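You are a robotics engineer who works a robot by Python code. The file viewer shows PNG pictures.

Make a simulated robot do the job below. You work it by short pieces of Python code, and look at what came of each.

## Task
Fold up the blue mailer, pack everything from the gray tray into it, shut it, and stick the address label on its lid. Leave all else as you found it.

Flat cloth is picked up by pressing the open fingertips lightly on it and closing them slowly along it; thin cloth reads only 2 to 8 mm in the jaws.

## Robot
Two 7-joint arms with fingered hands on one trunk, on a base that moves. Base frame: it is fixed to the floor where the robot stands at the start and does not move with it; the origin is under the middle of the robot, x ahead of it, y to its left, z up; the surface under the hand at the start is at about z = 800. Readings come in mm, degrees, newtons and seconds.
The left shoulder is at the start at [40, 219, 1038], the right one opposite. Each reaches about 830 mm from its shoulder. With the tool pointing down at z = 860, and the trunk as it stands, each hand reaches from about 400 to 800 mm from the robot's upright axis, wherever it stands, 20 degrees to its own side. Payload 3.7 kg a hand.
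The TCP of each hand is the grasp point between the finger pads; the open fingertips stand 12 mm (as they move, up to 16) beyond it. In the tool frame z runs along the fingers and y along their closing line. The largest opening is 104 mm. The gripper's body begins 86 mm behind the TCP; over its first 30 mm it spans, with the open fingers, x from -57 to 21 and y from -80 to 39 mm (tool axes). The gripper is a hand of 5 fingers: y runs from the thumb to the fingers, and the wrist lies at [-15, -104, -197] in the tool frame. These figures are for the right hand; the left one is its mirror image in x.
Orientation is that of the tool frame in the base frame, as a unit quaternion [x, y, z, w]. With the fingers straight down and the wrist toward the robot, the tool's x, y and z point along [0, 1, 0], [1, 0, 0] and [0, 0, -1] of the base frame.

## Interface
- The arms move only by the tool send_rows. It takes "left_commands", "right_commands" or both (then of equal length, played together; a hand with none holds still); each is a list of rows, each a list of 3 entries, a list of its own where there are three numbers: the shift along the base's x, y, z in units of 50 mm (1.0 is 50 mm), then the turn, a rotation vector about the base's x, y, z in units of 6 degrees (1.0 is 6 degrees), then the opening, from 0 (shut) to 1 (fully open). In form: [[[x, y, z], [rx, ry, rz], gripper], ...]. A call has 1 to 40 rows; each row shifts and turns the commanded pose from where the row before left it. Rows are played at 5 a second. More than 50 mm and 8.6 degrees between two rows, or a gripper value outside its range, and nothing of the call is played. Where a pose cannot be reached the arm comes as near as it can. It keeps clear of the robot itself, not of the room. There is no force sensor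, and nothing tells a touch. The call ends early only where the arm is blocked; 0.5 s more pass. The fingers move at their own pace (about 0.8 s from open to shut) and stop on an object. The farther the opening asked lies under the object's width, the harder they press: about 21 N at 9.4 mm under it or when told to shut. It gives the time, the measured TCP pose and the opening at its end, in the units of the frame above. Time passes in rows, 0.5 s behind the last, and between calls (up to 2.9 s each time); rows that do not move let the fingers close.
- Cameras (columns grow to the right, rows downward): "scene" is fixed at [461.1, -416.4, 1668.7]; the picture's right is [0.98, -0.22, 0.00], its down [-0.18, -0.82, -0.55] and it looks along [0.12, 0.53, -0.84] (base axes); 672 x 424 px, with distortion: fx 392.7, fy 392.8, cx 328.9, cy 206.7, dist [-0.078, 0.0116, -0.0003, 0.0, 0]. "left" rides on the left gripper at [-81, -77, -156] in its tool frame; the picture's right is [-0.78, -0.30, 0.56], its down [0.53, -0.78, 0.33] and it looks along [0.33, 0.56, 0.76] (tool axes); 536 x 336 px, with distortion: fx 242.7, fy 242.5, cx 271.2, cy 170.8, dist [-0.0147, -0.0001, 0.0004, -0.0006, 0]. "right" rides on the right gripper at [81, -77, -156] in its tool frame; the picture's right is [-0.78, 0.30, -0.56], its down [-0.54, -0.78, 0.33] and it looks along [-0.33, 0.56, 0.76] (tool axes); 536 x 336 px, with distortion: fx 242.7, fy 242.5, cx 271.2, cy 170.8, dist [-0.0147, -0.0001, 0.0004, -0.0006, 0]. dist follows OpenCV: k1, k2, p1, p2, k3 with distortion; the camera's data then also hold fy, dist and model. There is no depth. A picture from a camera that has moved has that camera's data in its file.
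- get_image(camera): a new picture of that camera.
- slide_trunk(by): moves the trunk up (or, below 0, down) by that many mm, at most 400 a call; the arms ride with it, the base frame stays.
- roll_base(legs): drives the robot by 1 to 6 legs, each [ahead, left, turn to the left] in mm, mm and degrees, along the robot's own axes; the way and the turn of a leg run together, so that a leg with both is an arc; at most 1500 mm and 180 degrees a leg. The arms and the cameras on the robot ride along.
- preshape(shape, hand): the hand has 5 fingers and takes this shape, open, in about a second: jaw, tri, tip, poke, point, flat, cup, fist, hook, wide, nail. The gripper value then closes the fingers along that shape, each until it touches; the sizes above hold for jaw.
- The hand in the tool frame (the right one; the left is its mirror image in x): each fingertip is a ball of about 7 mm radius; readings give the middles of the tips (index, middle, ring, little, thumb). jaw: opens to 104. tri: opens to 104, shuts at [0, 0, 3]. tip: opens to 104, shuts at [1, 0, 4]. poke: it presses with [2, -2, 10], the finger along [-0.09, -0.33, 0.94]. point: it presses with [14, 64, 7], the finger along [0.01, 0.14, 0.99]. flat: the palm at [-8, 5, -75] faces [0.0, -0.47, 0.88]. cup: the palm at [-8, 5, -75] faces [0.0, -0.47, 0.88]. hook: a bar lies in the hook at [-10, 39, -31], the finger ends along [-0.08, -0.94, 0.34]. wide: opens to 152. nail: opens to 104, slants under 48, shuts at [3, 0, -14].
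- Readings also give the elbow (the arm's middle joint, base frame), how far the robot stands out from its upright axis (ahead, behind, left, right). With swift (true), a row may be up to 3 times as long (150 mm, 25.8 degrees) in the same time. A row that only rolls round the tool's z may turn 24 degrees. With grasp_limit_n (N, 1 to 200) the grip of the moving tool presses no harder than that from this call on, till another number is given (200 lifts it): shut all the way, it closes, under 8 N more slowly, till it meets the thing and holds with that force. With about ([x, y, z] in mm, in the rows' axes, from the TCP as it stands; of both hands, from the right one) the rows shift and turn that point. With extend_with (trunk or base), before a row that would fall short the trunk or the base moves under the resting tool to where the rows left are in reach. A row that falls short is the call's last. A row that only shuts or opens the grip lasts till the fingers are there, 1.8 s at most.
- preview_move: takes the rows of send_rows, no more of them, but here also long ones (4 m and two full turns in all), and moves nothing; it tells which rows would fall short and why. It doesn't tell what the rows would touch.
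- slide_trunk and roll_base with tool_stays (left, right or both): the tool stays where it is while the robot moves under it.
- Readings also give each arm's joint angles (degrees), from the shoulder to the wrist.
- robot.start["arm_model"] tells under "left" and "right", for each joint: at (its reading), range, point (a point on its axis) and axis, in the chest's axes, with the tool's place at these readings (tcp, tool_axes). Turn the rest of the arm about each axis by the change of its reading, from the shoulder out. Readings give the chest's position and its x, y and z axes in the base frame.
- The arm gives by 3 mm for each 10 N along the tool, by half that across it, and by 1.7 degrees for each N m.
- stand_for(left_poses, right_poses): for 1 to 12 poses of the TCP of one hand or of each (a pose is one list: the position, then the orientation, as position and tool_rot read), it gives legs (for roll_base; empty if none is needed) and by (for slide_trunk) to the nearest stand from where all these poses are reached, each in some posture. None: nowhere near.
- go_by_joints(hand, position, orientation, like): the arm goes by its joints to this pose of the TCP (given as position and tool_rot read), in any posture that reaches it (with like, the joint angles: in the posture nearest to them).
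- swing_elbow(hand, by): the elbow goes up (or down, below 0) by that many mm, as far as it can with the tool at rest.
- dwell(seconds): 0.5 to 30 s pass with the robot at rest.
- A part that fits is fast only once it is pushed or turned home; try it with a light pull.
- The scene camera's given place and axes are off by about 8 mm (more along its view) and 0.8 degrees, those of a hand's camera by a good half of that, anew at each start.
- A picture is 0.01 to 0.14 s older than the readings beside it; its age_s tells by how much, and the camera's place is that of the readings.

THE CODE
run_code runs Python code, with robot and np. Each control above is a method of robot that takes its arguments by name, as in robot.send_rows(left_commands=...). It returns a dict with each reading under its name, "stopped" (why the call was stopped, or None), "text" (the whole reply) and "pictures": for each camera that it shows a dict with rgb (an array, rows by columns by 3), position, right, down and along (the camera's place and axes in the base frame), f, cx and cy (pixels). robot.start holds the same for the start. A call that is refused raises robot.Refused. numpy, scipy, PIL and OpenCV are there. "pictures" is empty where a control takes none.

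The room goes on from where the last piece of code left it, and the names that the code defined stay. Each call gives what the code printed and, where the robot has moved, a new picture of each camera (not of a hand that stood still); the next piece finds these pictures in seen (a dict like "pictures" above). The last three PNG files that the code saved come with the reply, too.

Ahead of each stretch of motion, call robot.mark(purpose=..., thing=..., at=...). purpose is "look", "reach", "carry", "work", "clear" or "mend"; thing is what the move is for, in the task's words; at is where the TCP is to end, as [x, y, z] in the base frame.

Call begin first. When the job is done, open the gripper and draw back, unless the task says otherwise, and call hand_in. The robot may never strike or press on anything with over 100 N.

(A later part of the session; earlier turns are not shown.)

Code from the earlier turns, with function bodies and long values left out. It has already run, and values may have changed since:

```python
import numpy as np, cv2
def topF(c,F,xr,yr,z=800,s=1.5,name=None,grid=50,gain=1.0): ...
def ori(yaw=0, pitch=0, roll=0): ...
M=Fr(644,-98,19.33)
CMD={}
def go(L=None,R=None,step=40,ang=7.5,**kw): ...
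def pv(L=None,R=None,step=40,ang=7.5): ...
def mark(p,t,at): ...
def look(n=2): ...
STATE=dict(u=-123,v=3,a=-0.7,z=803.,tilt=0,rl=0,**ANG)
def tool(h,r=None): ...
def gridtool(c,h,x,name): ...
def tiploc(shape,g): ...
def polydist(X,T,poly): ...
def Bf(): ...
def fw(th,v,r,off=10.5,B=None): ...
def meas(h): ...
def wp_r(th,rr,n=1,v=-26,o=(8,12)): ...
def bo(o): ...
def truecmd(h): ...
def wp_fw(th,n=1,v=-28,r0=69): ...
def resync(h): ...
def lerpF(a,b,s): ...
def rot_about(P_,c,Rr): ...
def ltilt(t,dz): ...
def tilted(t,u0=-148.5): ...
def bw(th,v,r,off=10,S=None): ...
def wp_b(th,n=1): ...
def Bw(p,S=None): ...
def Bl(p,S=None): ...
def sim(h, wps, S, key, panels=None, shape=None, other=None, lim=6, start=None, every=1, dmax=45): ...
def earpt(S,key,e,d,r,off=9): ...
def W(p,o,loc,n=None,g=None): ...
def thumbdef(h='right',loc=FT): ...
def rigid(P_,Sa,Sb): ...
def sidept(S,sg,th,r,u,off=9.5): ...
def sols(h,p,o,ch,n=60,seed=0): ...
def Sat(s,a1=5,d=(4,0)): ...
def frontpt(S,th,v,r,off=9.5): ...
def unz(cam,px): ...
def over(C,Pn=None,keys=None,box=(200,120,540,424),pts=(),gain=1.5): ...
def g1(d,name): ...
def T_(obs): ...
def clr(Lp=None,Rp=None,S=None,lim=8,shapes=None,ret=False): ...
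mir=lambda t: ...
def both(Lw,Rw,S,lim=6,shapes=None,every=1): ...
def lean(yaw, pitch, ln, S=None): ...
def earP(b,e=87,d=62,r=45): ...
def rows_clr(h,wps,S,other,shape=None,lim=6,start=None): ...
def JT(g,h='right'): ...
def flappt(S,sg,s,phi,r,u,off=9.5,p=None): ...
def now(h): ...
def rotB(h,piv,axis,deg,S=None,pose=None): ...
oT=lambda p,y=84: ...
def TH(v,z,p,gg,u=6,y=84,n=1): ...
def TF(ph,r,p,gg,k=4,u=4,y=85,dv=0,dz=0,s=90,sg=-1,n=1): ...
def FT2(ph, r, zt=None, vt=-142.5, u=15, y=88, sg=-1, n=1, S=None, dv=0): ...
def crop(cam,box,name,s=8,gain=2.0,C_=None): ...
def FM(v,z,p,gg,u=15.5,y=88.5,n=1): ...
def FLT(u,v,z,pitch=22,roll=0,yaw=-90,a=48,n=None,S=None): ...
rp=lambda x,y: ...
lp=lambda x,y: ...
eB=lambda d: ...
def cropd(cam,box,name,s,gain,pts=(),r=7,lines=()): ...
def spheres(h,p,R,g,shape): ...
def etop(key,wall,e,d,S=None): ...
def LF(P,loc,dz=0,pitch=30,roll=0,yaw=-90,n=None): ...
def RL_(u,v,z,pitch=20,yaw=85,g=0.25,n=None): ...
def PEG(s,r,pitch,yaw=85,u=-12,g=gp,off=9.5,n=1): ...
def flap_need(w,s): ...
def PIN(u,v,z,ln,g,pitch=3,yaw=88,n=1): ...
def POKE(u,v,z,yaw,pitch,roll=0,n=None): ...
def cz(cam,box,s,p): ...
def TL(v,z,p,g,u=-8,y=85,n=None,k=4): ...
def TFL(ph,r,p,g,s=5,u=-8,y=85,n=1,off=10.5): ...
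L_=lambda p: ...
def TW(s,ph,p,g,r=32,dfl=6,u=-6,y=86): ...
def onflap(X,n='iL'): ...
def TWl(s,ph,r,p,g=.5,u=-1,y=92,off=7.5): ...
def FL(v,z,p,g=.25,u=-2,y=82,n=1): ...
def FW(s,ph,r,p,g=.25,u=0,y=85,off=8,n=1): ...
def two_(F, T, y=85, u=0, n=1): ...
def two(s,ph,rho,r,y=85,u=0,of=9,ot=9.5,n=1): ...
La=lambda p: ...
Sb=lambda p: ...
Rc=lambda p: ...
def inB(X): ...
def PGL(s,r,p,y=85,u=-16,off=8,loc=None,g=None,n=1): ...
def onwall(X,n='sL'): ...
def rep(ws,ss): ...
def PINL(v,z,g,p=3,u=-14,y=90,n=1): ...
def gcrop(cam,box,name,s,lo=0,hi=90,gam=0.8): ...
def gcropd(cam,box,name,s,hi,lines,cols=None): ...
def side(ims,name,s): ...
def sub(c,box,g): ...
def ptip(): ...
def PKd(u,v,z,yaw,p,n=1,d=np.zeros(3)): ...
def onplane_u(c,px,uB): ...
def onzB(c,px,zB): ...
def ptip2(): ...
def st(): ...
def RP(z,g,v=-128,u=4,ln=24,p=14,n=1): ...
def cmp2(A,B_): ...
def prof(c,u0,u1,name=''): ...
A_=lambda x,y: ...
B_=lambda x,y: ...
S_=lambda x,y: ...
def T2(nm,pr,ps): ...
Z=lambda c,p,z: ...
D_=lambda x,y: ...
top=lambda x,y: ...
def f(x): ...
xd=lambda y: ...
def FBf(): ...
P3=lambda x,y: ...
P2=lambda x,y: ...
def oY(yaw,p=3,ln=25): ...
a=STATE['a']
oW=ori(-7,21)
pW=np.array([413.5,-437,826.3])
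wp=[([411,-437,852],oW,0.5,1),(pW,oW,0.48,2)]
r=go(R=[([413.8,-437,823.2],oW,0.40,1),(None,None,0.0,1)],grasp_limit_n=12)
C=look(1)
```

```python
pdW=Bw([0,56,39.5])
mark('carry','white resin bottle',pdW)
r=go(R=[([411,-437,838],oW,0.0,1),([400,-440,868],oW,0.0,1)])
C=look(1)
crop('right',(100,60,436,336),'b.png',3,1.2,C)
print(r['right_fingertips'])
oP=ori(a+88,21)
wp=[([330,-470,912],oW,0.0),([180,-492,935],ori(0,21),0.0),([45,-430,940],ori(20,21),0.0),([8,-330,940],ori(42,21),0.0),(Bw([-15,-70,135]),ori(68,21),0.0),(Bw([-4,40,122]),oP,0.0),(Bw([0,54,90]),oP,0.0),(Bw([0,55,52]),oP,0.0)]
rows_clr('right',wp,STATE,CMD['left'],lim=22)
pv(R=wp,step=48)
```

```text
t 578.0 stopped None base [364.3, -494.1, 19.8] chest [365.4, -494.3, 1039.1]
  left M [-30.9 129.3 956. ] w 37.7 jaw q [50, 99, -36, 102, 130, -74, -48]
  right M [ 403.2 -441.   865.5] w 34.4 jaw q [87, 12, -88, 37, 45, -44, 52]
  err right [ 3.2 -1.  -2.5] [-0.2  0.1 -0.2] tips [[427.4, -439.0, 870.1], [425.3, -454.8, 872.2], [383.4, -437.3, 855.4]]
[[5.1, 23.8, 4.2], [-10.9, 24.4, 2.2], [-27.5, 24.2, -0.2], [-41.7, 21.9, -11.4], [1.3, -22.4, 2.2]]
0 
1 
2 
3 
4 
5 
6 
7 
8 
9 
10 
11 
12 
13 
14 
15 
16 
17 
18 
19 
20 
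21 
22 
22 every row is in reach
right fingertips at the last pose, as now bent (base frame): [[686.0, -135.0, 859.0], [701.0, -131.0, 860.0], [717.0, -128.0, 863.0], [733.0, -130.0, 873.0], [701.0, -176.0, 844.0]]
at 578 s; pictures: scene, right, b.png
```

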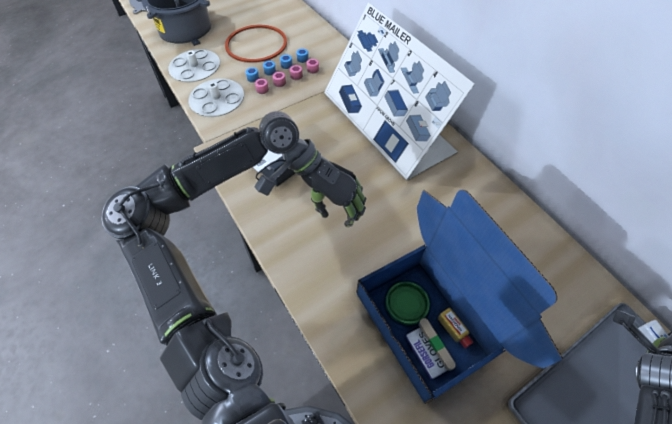

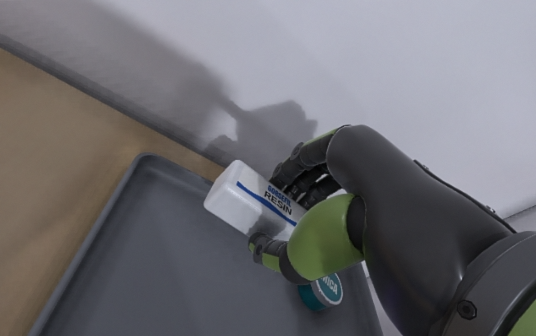

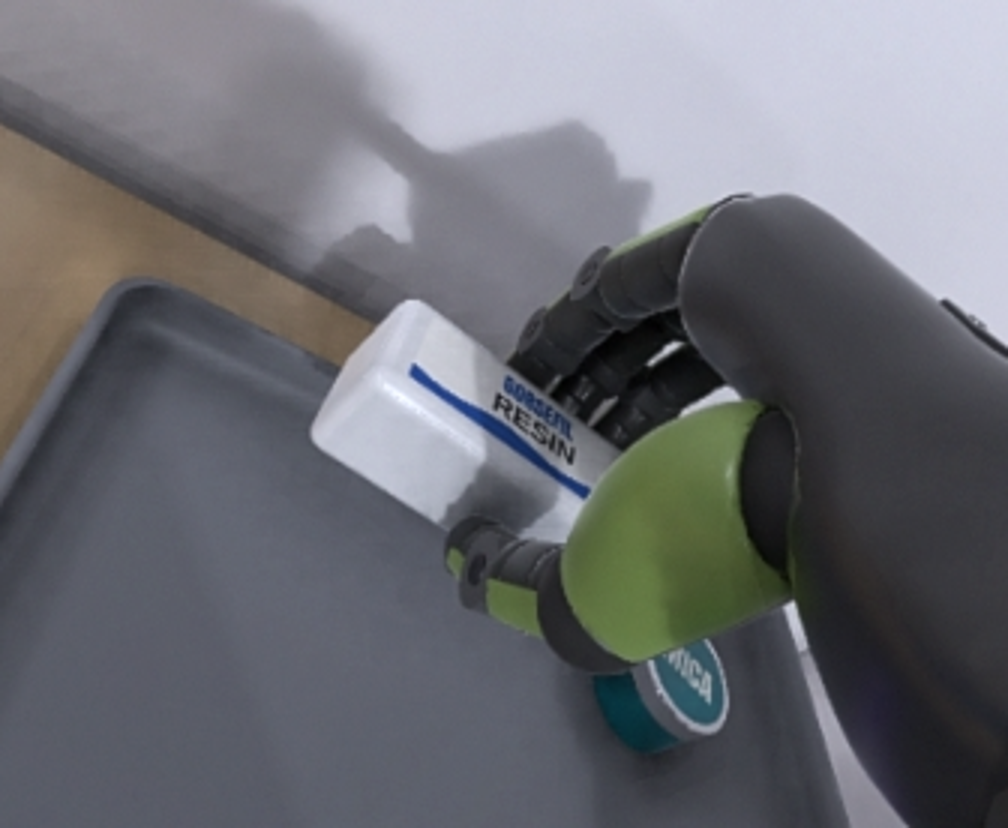

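```python
Cj=C
topF(C['right'],M,(340,440),(-600,-490),z=831,s=6,name='c.png',grid=10,gain=1.2)
r=go(R=wp,step=48)
C=look(2)
crop('right',(100,60,436,336),'a.png',3,1.3,C)
crop('left',(200,0,436,200),'b.png',4,1.3,C)
```

```text
t 583.0 stopped None base [364.3, -494.1, 19.8] chest [364.6, -493.6, 1036.4]
  left M [-30.8 129.4 955.7] w 37.7 jaw q [50, 98, -35, 102, 129, -75, -48]
  right M [ 29.4 -72.9 850.9] w 31.3 jaw q [87, 8, -93, 89, 95, -29, -10]
  err right [-1.3 -0.6 -3.6] [ 0.1  0.1 -0.2] tips [[24.2, -49.4, 855.5], [42.1, -50.5, 855.2], [28.1, -92.0, 839.4]]
at 583 s; pictures: scene, right, c.png, a.png, b.png
```

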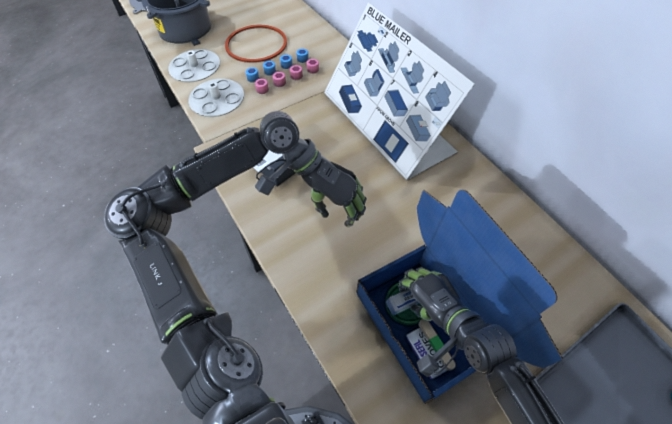

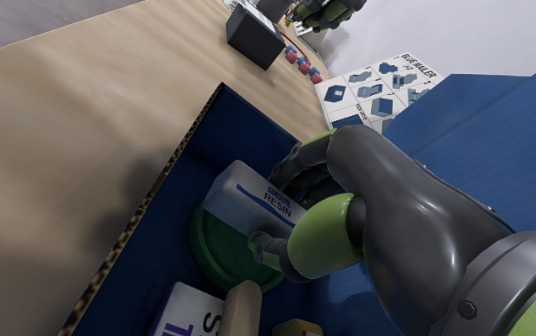

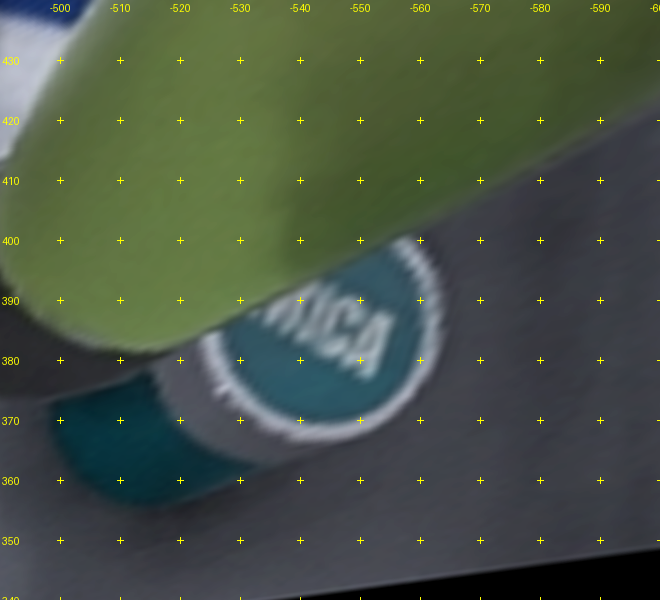

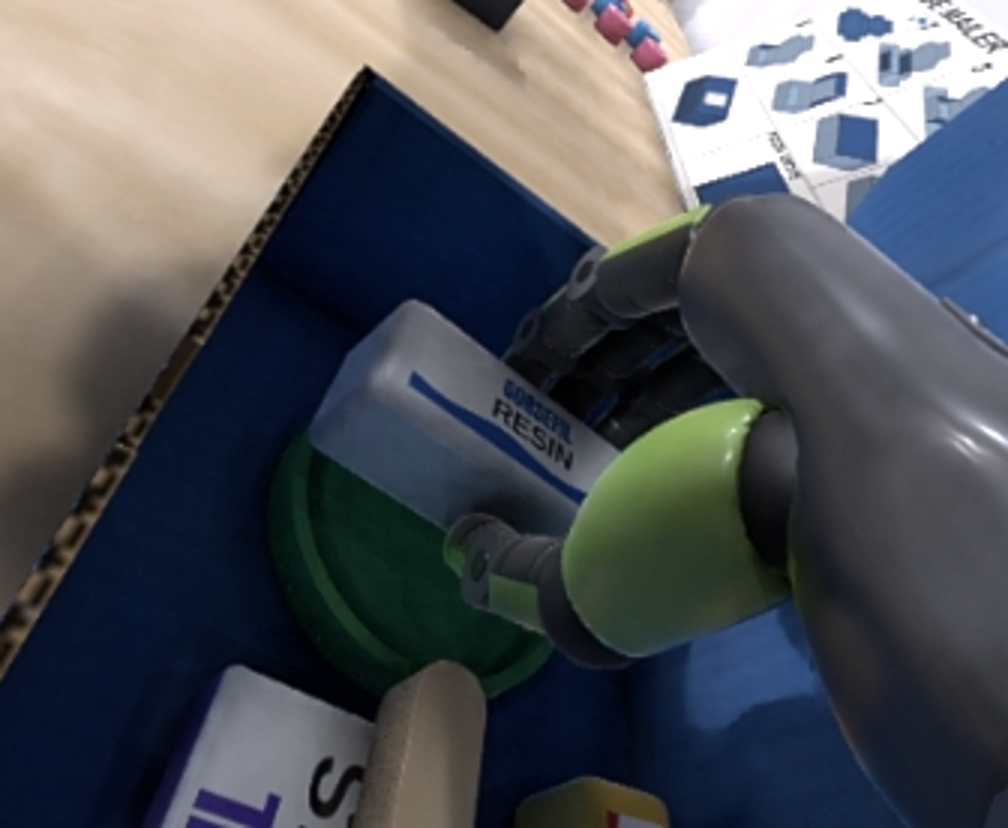

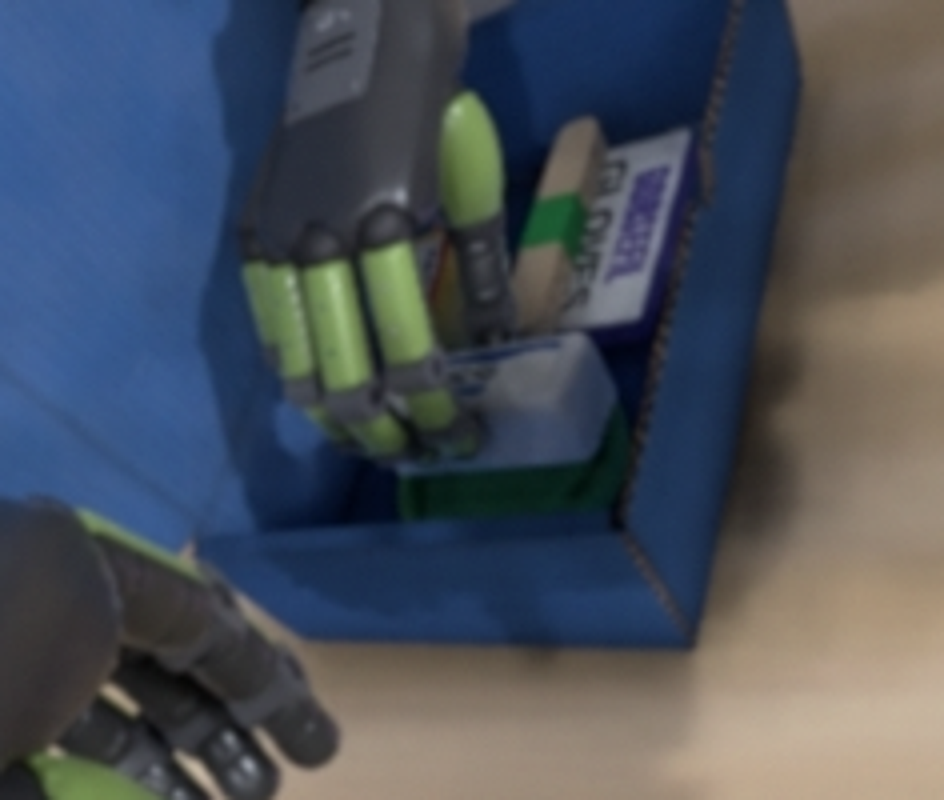

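```python
p1=Bw([3.5,55.5,39.5])
r=go(R=[(p1,None,0.0,2)])
C=look(1)
crop('right',(100,60,436,336),'a.png',3,1.5,C)
crop('left',(200,0,436,200),'b.png',4,1.5,C)
```

```text
t 583.8 stopped None base [364.3, -494.1, 19.8] chest [364.8, -493.5, 1036.4]
  left M [-30.7 129.5 955.5] w 37.7 jaw q [50, 98, -35, 102, 129, -75, -48]
  right M [ 34.8 -70.3 840.9] w 31.3 jaw q [85, 8, -93, 87, 95, -29, -11]
  err right [ 0.6  1.8 -1.1] [ 0.1  0.1 -0.2] tips [[29.6, -46.8, 845.5], [47.5, -47.9, 845.2], [33.5, -89.4, 829.4]]
at 584 s; pictures: scene, right, a.png, b.png
```

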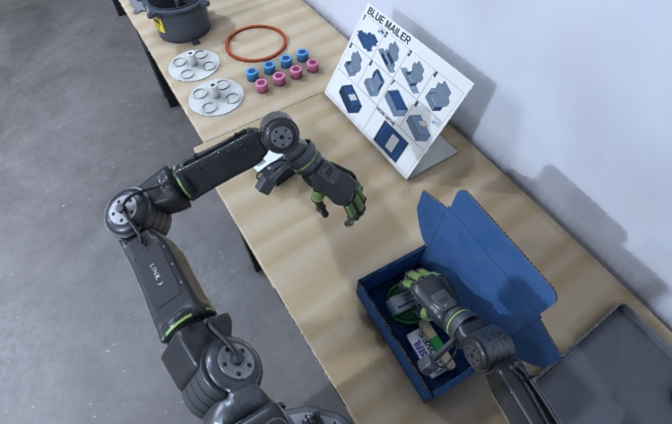

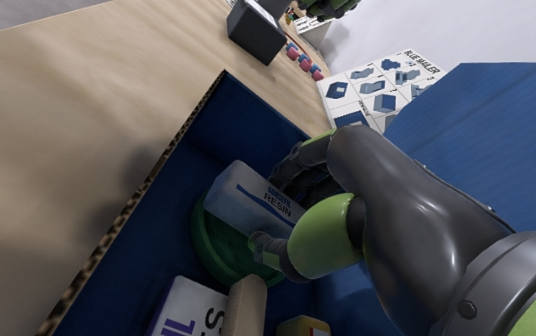

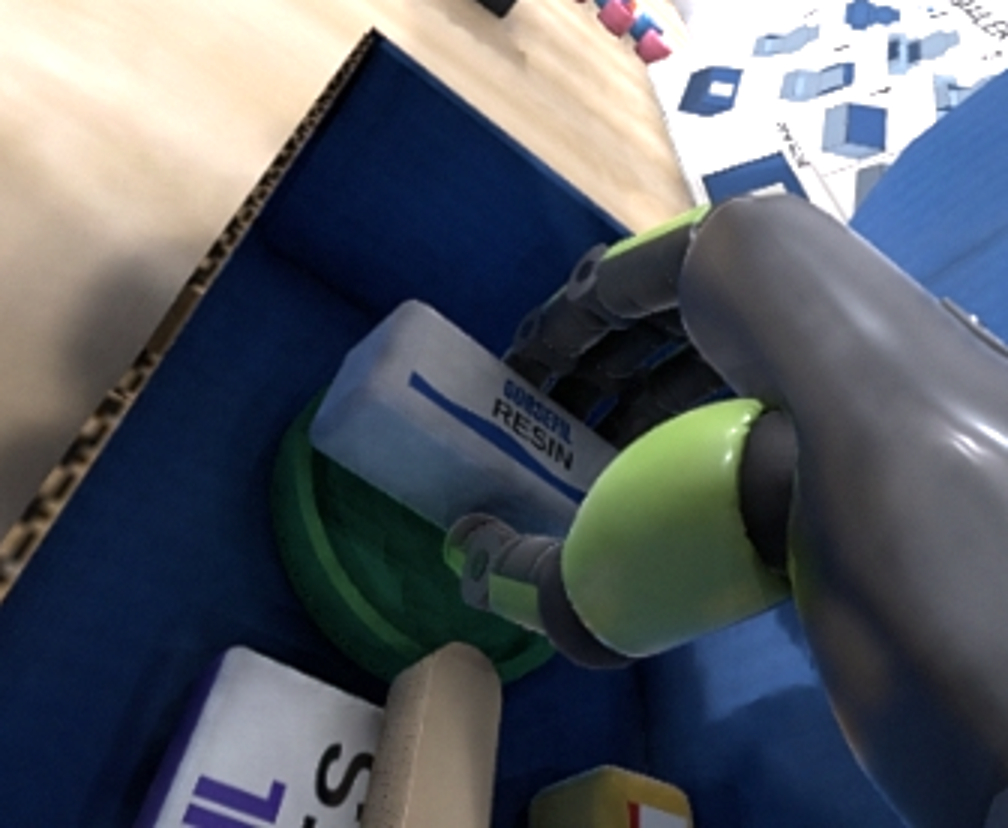

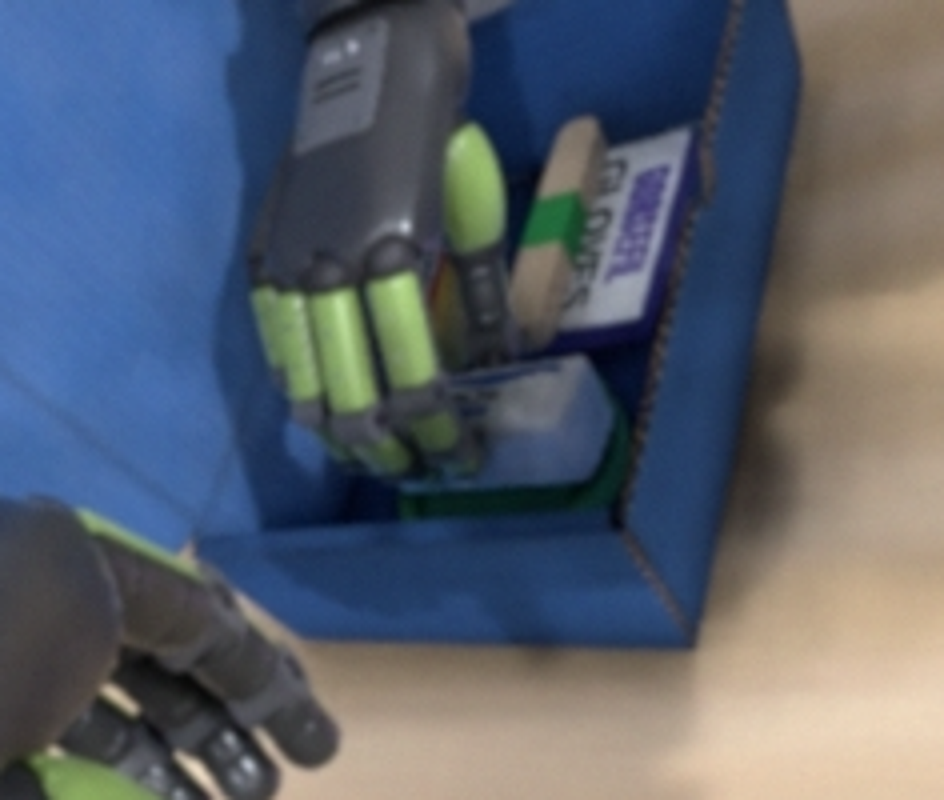

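```python
r=go(R=[(Bw([1,55,38]),None,0.0,1)])
mark('clear','white resin bottle',Bw([-8,20,125]))
r=go(R=[(None,None,0.50,1),(Bw([1,52,75]),None,0.52,1),(Bw([-8,20,125]),ori(a+78,21),0.54)],step=48)
C=look(2)
crop('right',(60,60,436,336),'a.png',3,1.5,C)
crop('left',(200,0,436,200),'b.png',4,1.5,C)
```

```text
t 584.5 stopped None base [364.3, -494.1, 19.8] chest [364.7, -493.6, 1036.4]
  left M [-30.7 129.5 955.6] w 37.7 jaw q [50, 98, -35, 102, 129, -75, -48]
  right M [ 31.9 -72.6 842.1] w 31.3 jaw q [85, 8, -93, 88, 94, -28, -10]
  err right [ 0.2 -0.2  1.6] [ 0.1  0.1 -0.2] tips [[26.7, -49.1, 846.7], [44.5, -50.2, 846.4], [29.5, -92.1, 830.7]]
t 586.6 stopped None base [364.3, -494.1, 19.8] chest [364.6, -494.8, 1036.2]
  left M [-31.2 129.3 955.7] w 37.7 jaw q [50, 98, -35, 102, 129, -75, -48]
  right M [  21.8 -107.9  926.8] w 55.2 jaw q [100, 15, -95, 102, 80, -30, 22]
  err right [ 0.8 -1.  -0.7] [-0.  -0.  -0.1] tips [[24.5, -72.9, 935.1], [41.6, -77.9, 935.6], [13.4, -139.4, 910.7]]
at 587 s; pictures: scene, right, a.png, b.png
```

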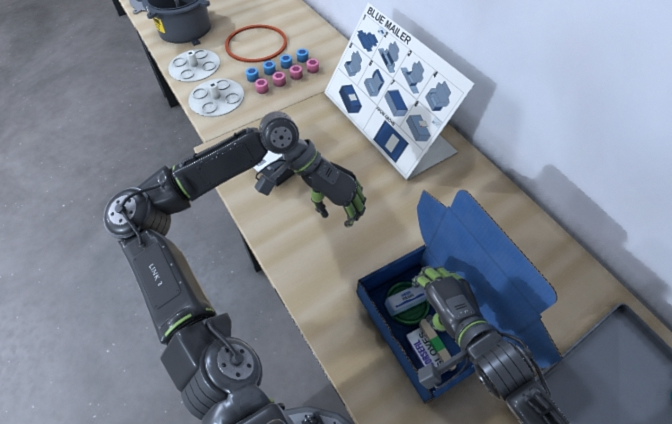

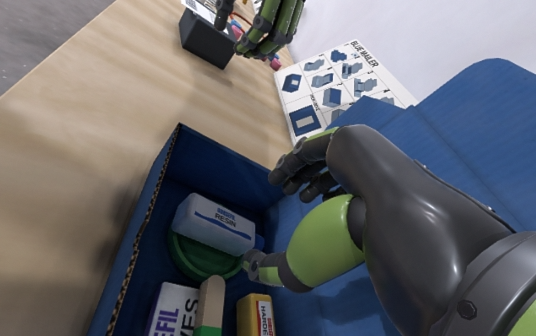

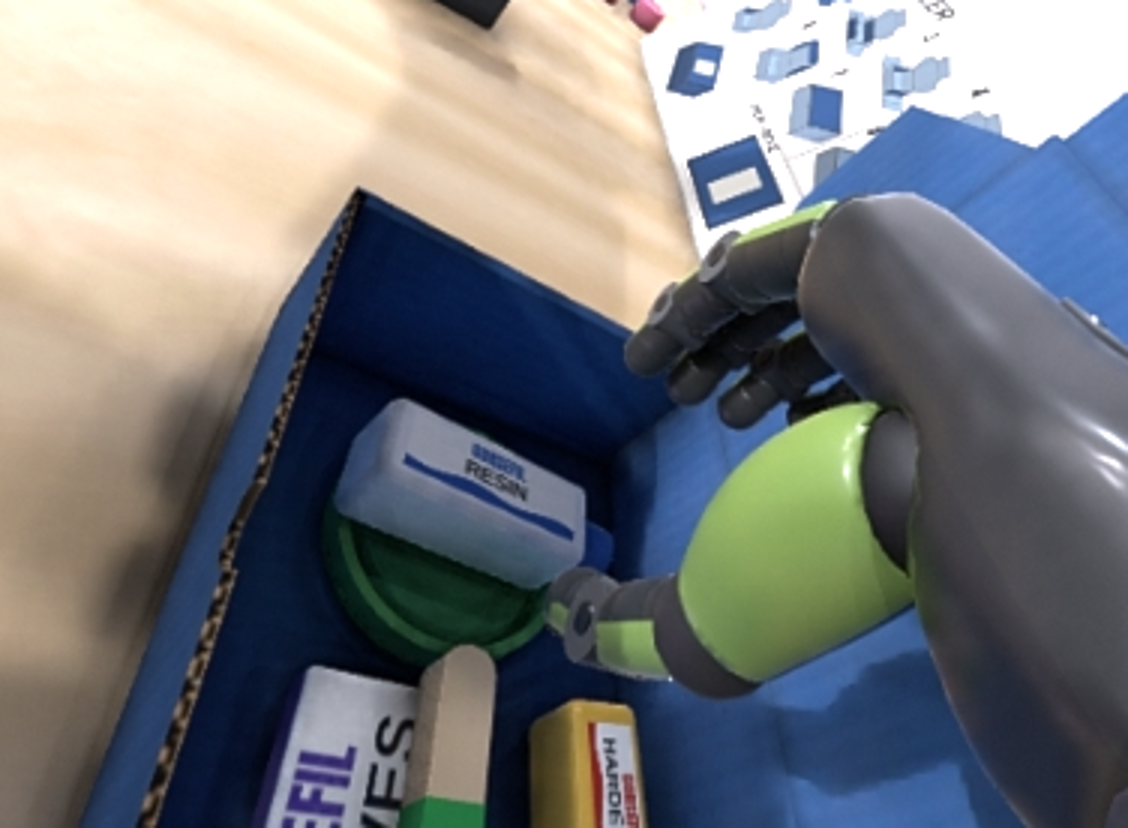

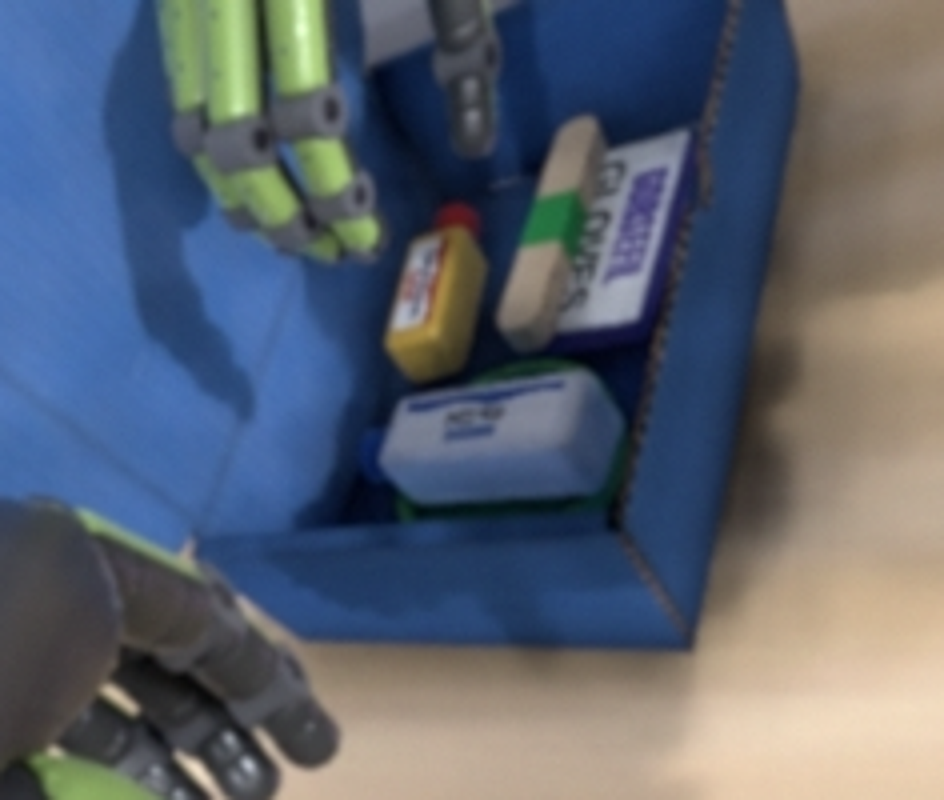

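```python
oJ=ori(-6,15)
wp=[(Bw([-15,-90,132]),ori(55,20),0.55),([8,-330,935],ori(30,18),0.55),([60,-450,930],ori(12,16),0.55),([220,-520,912],ori(0,15),0.55),([330,-540,885],oJ,0.55),([376,-543,858],oJ,0.55)]
rows_clr('right',wp,STATE,CMD['left'],lim=25)
pv(R=wp+[([386,-543,821],oJ,0.55)],step=48)
```

```text
0 
1 
2 
3 
4 
5 
6 
7 
8 
9 
10 
11 
12 
13 
14 
15 
16 
17 
18 
19 
20 
20 every row is in reach
right fingertips at the last pose, as now bent (base frame): [[1220.0, -469.0, 826.0], [1224.0, -486.0, 826.0], [1227.0, -502.0, 830.0], [1230.0, -517.0, 842.0], [1154.0, -491.0, 808.0]]
at 587 s; pictures: scene
```

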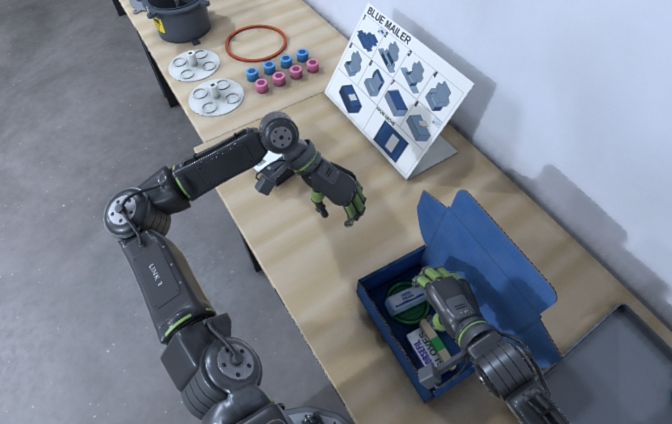

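```python
mark('reach','MICA jar',[386,-543,822])
r=go(R=wp,step=48)
C=look(2)
topF(C['right'],M,(340,440),(-600,-490),z=831,s=6,name='a.png',grid=10,gain=1.2)
crop('right',(100,60,436,336),'b.png',3,1.2,C)
```

```text
t 591.6 stopped None base [364.3, -494.1, 19.8] chest [365.6, -495.5, 1038.1]
  left M [-30.6 129.3 955.7] w 37.7 jaw q [50, 98, -36, 102, 130, -74, -48]
  right M [ 378.9 -540.2  857.3] w 56.0 jaw q [90, 25, -93, 44, 62, -42, 39]
  err right [ 2.9  2.8 -0.7] [0.  0.2 0. ] tips [[414.5, -537.6, 861.8], [412.3, -555.2, 862.4], [344.9, -536.5, 844.8]]
at 592 s; pictures: scene, right, a.png, b.png
```

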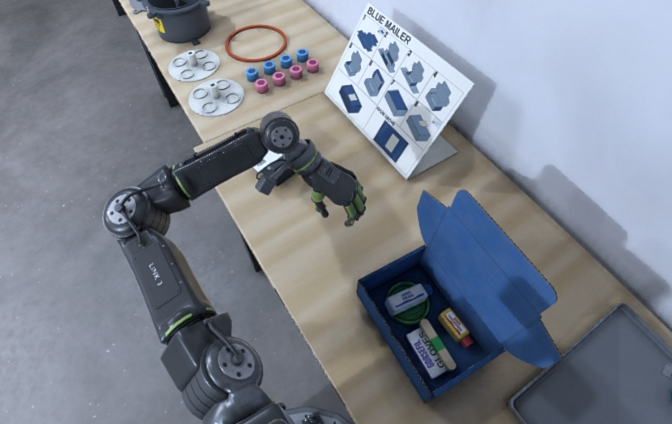

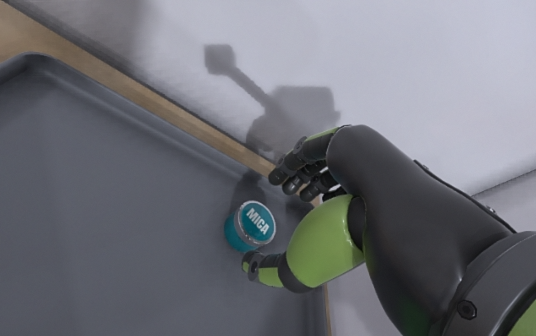

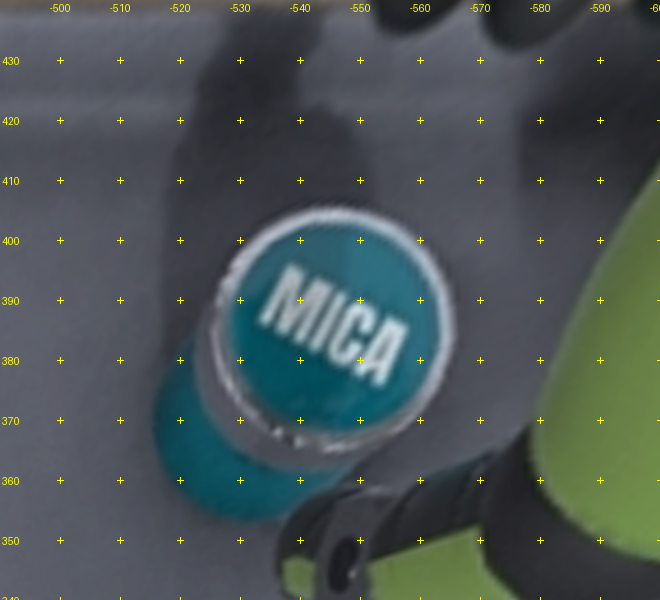

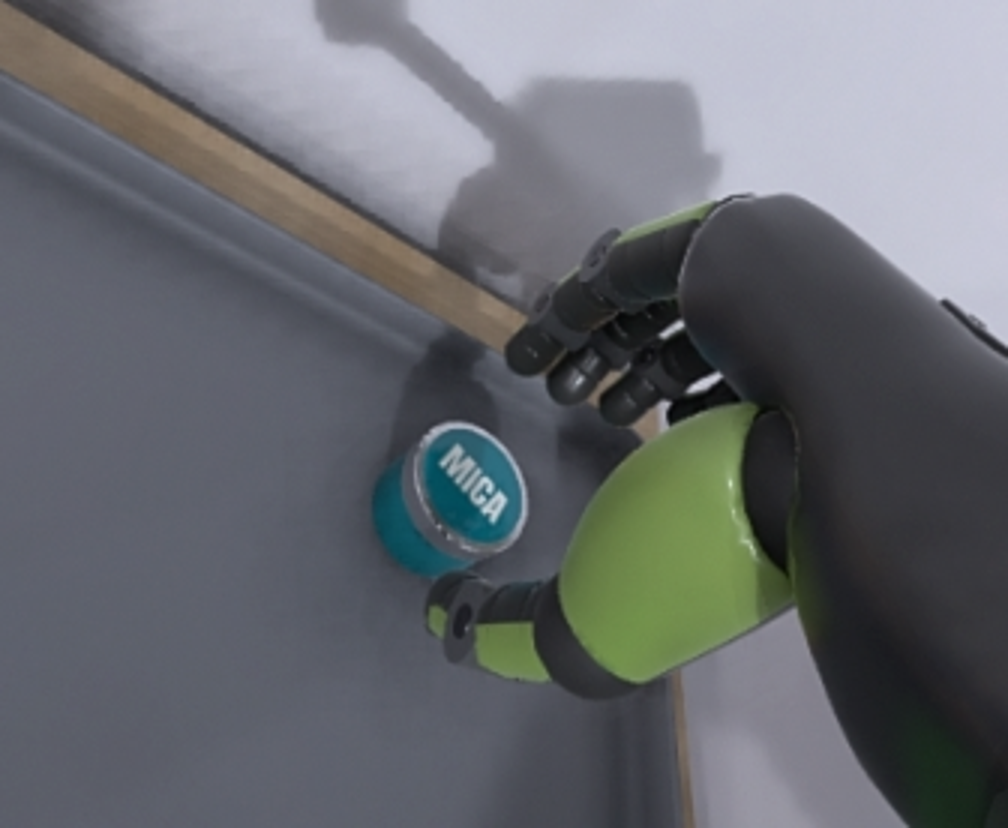

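```python
pJ=np.array([385.5,-544.6,821.5])
r=go(R=[([384,-544.6,842],oJ,0.55,1),(pJ,oJ,0.52,2),(None,None,0.0,1)],grasp_limit_n=9)
C=look(1)
crop('right',(100,60,436,336),'b.png',3,1.2,C)
print(r['right_fingertips'])
```

```text
t 594.0 stopped None base [364.3, -494.1, 19.8] chest [365.3, -495.3, 1039.1]
  left M [-30.7 129.4 955.7] w 37.7 jaw q [50, 98, -36, 102, 129, -74, -48]
  right M [ 385.2 -544.   824. ] w 35.7 jaw q [86, 22, -92, 37, 63, -38, 36]
  err right [-0.3  0.6  2.5] [0.1 0.3 0. ] tips [[409.2, -540.6, 825.9], [407.9, -557.8, 825.4], [360.4, -541.9, 815.3]]
[[5.8, 23.3, 4.2], [-11.4, 23.6, 4.7], [-28.1, 17.6, -0.4], [-42.7, 20.7, -12.1], [-0.5, -26.2, 2.1]]
at 594 s; pictures: scene, right, b.png
```

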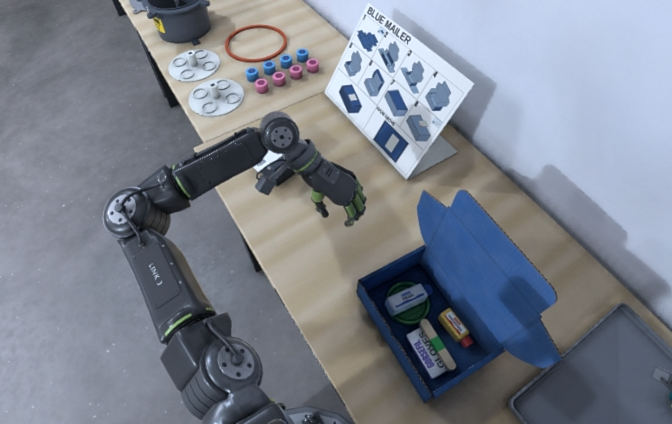

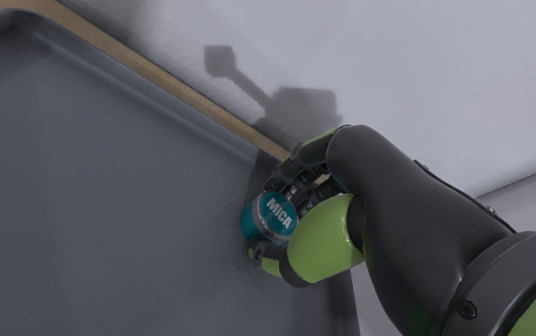

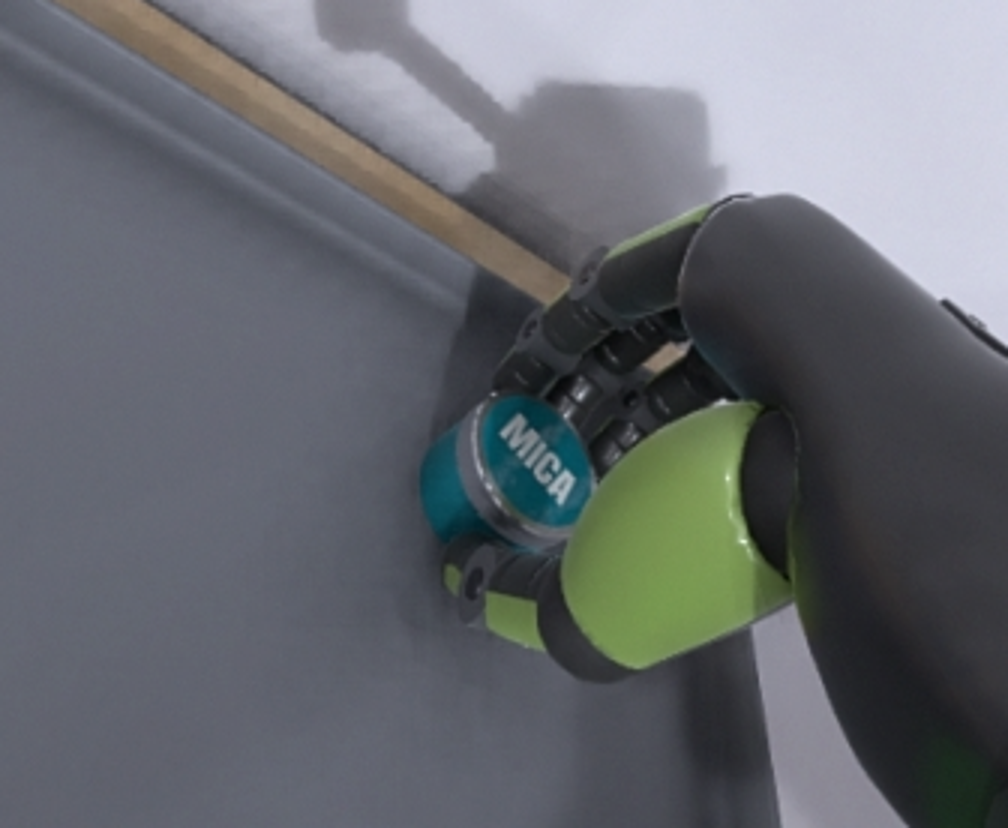

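```python
oJ2=ori(a+82,15)
pdJ=Bw([-33,-45,36])
wp=[([383,-544,840],oJ,0.0,1),([355,-542,885],oJ,0.0),([200,-520,925],ori(5,15),0.0),([45,-435,932],ori(28,15),0.0),([0,-330,930],ori(52,15),0.0),(Bw([-31,-95,122]),ori(a+76,15),0.0),(Bw([-33,-48,92]),oJ2,0.0),(Bw([-33,-45,48]),oJ2,0.0)]
rows_clr('right',wp,STATE,CMD['left'],lim=20)
pv(R=wp,step=48)
```

```text
0 
1 
2 
3 
4 
5 
6 
7 
8 
9 
10 
11 
12 
13 
14 
15 
16 
17 
18 
19 
20 
21 
22 
23 
21 every row is in reach
right fingertips at the last pose, as now bent (base frame): [[684.0, -239.0, 853.0], [700.0, -236.0, 853.0], [718.0, -241.0, 855.0], [733.0, -240.0, 867.0], [697.0, -286.0, 842.0]]
at 594 s; pictures: scene
```

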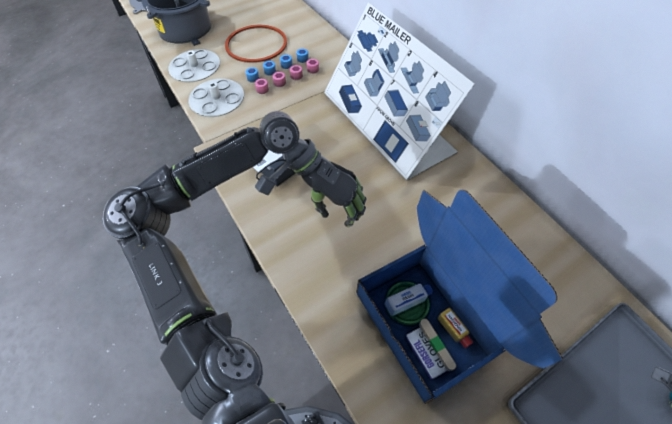

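```python
mark('carry','MICA jar',pdJ)
r=go(R=wp,step=48)
C=look(2)
crop('right',(60,60,436,336),'a.png',3,1.5,C)
crop('left',(200,0,436,200),'b.png',4,1.5,C)
```

```text
t 599.3 stopped None base [364.3, -494.1, 19.8] chest [364.9, -494.4, 1039.7]
  left M [-30.9 129.4 955.7] w 37.7 jaw q [50, 98, -36, 102, 129, -74, -48]
  right M [  -6.9 -170.6  851.1] w 34.1 jaw q [92, 24, -98, 111, 78, -32, 15]
  err right [0.2 0.  0.6] [-0.1 -0.2  0.2] tips [[-8.5, -146.7, 853.3], [7.4, -149.5, 853.8], [-10.8, -195.4, 840.9]]
at 599 s; pictures: scene, right, a.png, b.png
```

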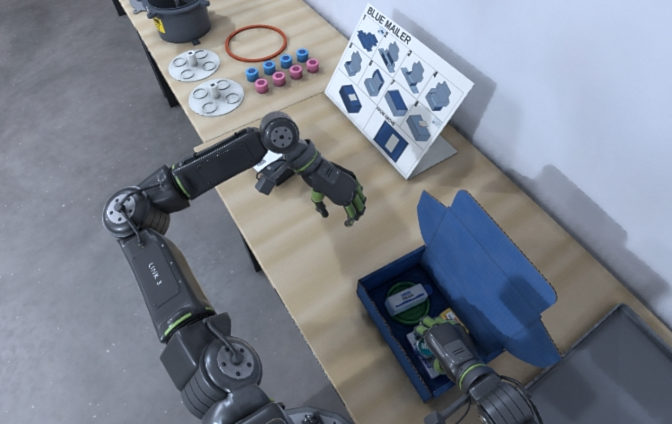

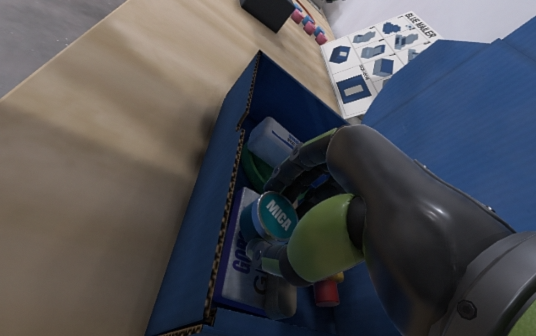

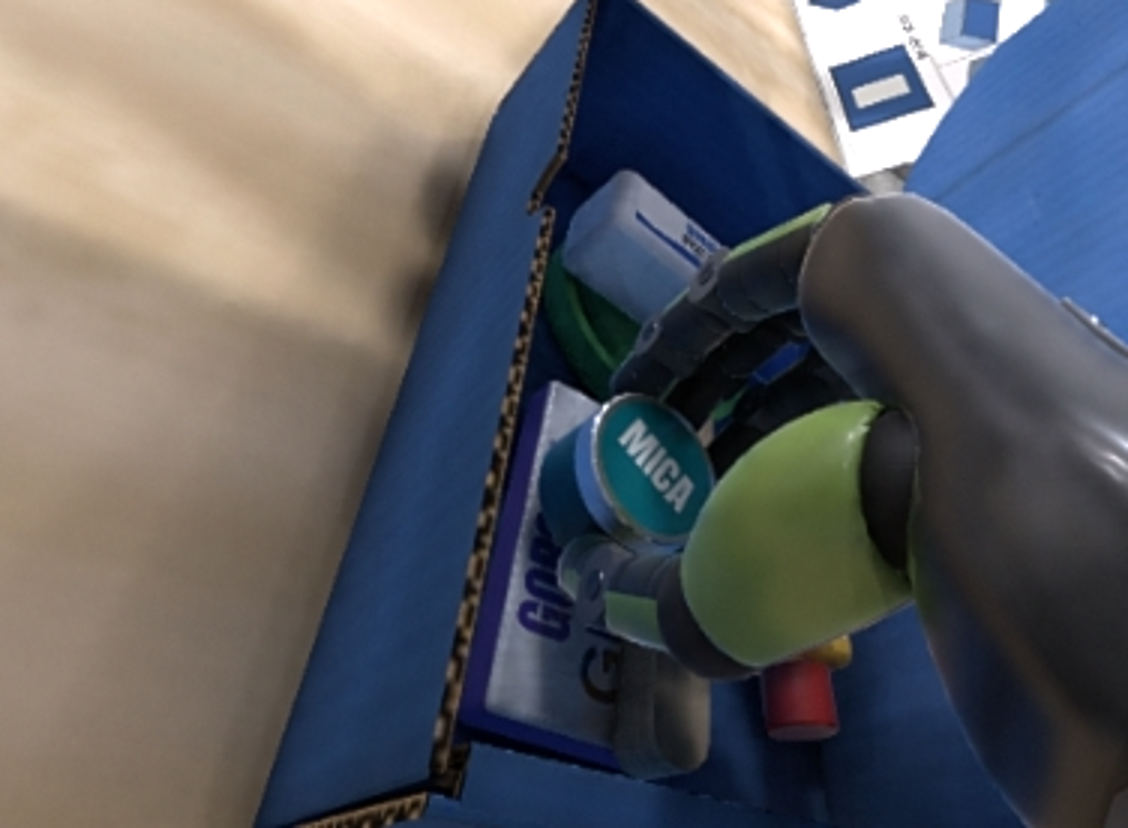

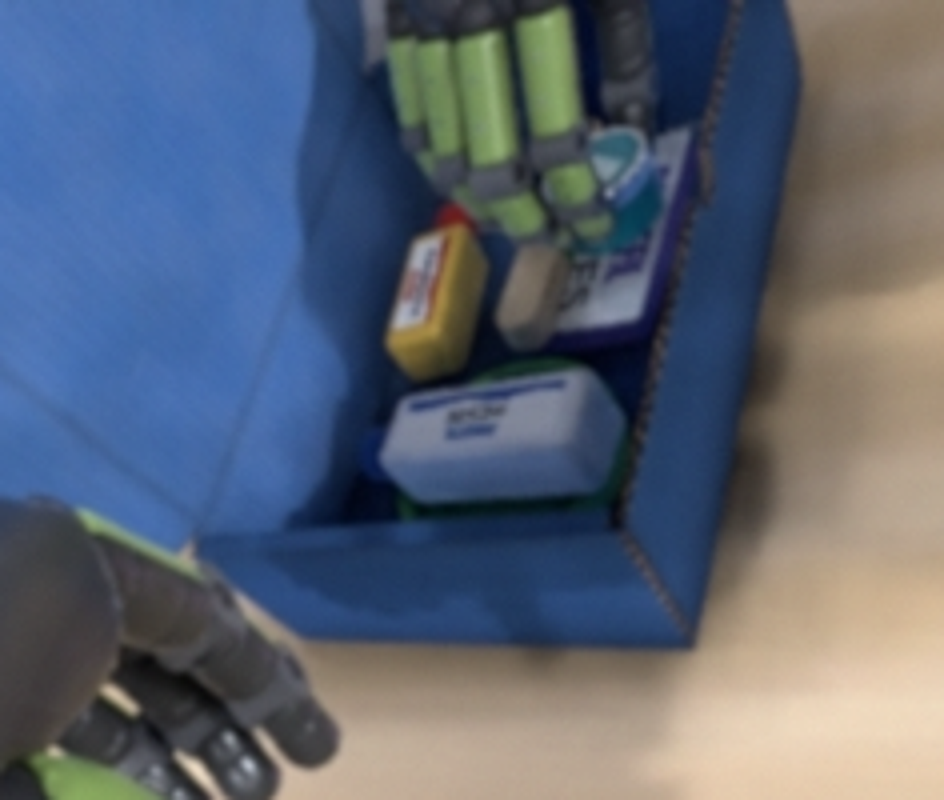

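```python
r=go(R=[(Bw([-33,-45,34.8]),None,0.0,2)])
mark('clear','MICA jar',Bw([-38,-70,125]))
r=go(R=[(None,None,0.52,1),(Bw([-33,-47,70]),None,0.54,1),(Bw([-38,-70,125]),ori(a+72,15),0.54)],step=48)
C=look(2)
crop('right',(60,60,436,336),'a.png',3,1.5,C)
crop('left',(200,0,436,200),'b.png',4,1.5,C)
topF(C['right'],FBf(),(-100,100),(-140,140),z=835,s=3,name='c.png',grid=20,gain=1.6)
```

```text
t 600.2 stopped None base [364.3, -494.1, 19.8] chest [364.5, -494.6, 1039.7]
  left M [-31.3 129.2 955.9] w 37.7 jaw q [50, 98, -36, 102, 129, -74, -48]
  right M [  -8.1 -170.8  838.5] w 34.3 jaw q [91, 24, -98, 111, 76, -31, 15]
  err right [-1.1 -0.2  1.2] [ 0.  -0.2  0.2] tips [[-9.3, -147.0, 840.2], [6.2, -149.7, 841.2], [-12.1, -195.6, 828.2]]
t 602.3 stopped None base [364.3, -494.1, 19.8] chest [364.9, -495.5, 1037.1]
  left M [-31.1 129.3 955.9] w 37.7 jaw q [50, 98, -35, 102, 129, -75, -48]
  right M [ -15.1 -198.7  924.7] w 56.3 jaw q [102, 29, -92, 120, 75, -41, 34]
  err right [-1.9 -3.3 -2.8] [-0.1 -0.1 -0.1] tips [[-8.2, -164.7, 930.0], [7.2, -170.0, 929.5], [-27.6, -231.0, 913.0]]
at 602 s; pictures: scene, right, a.png, b.png, c.png
```

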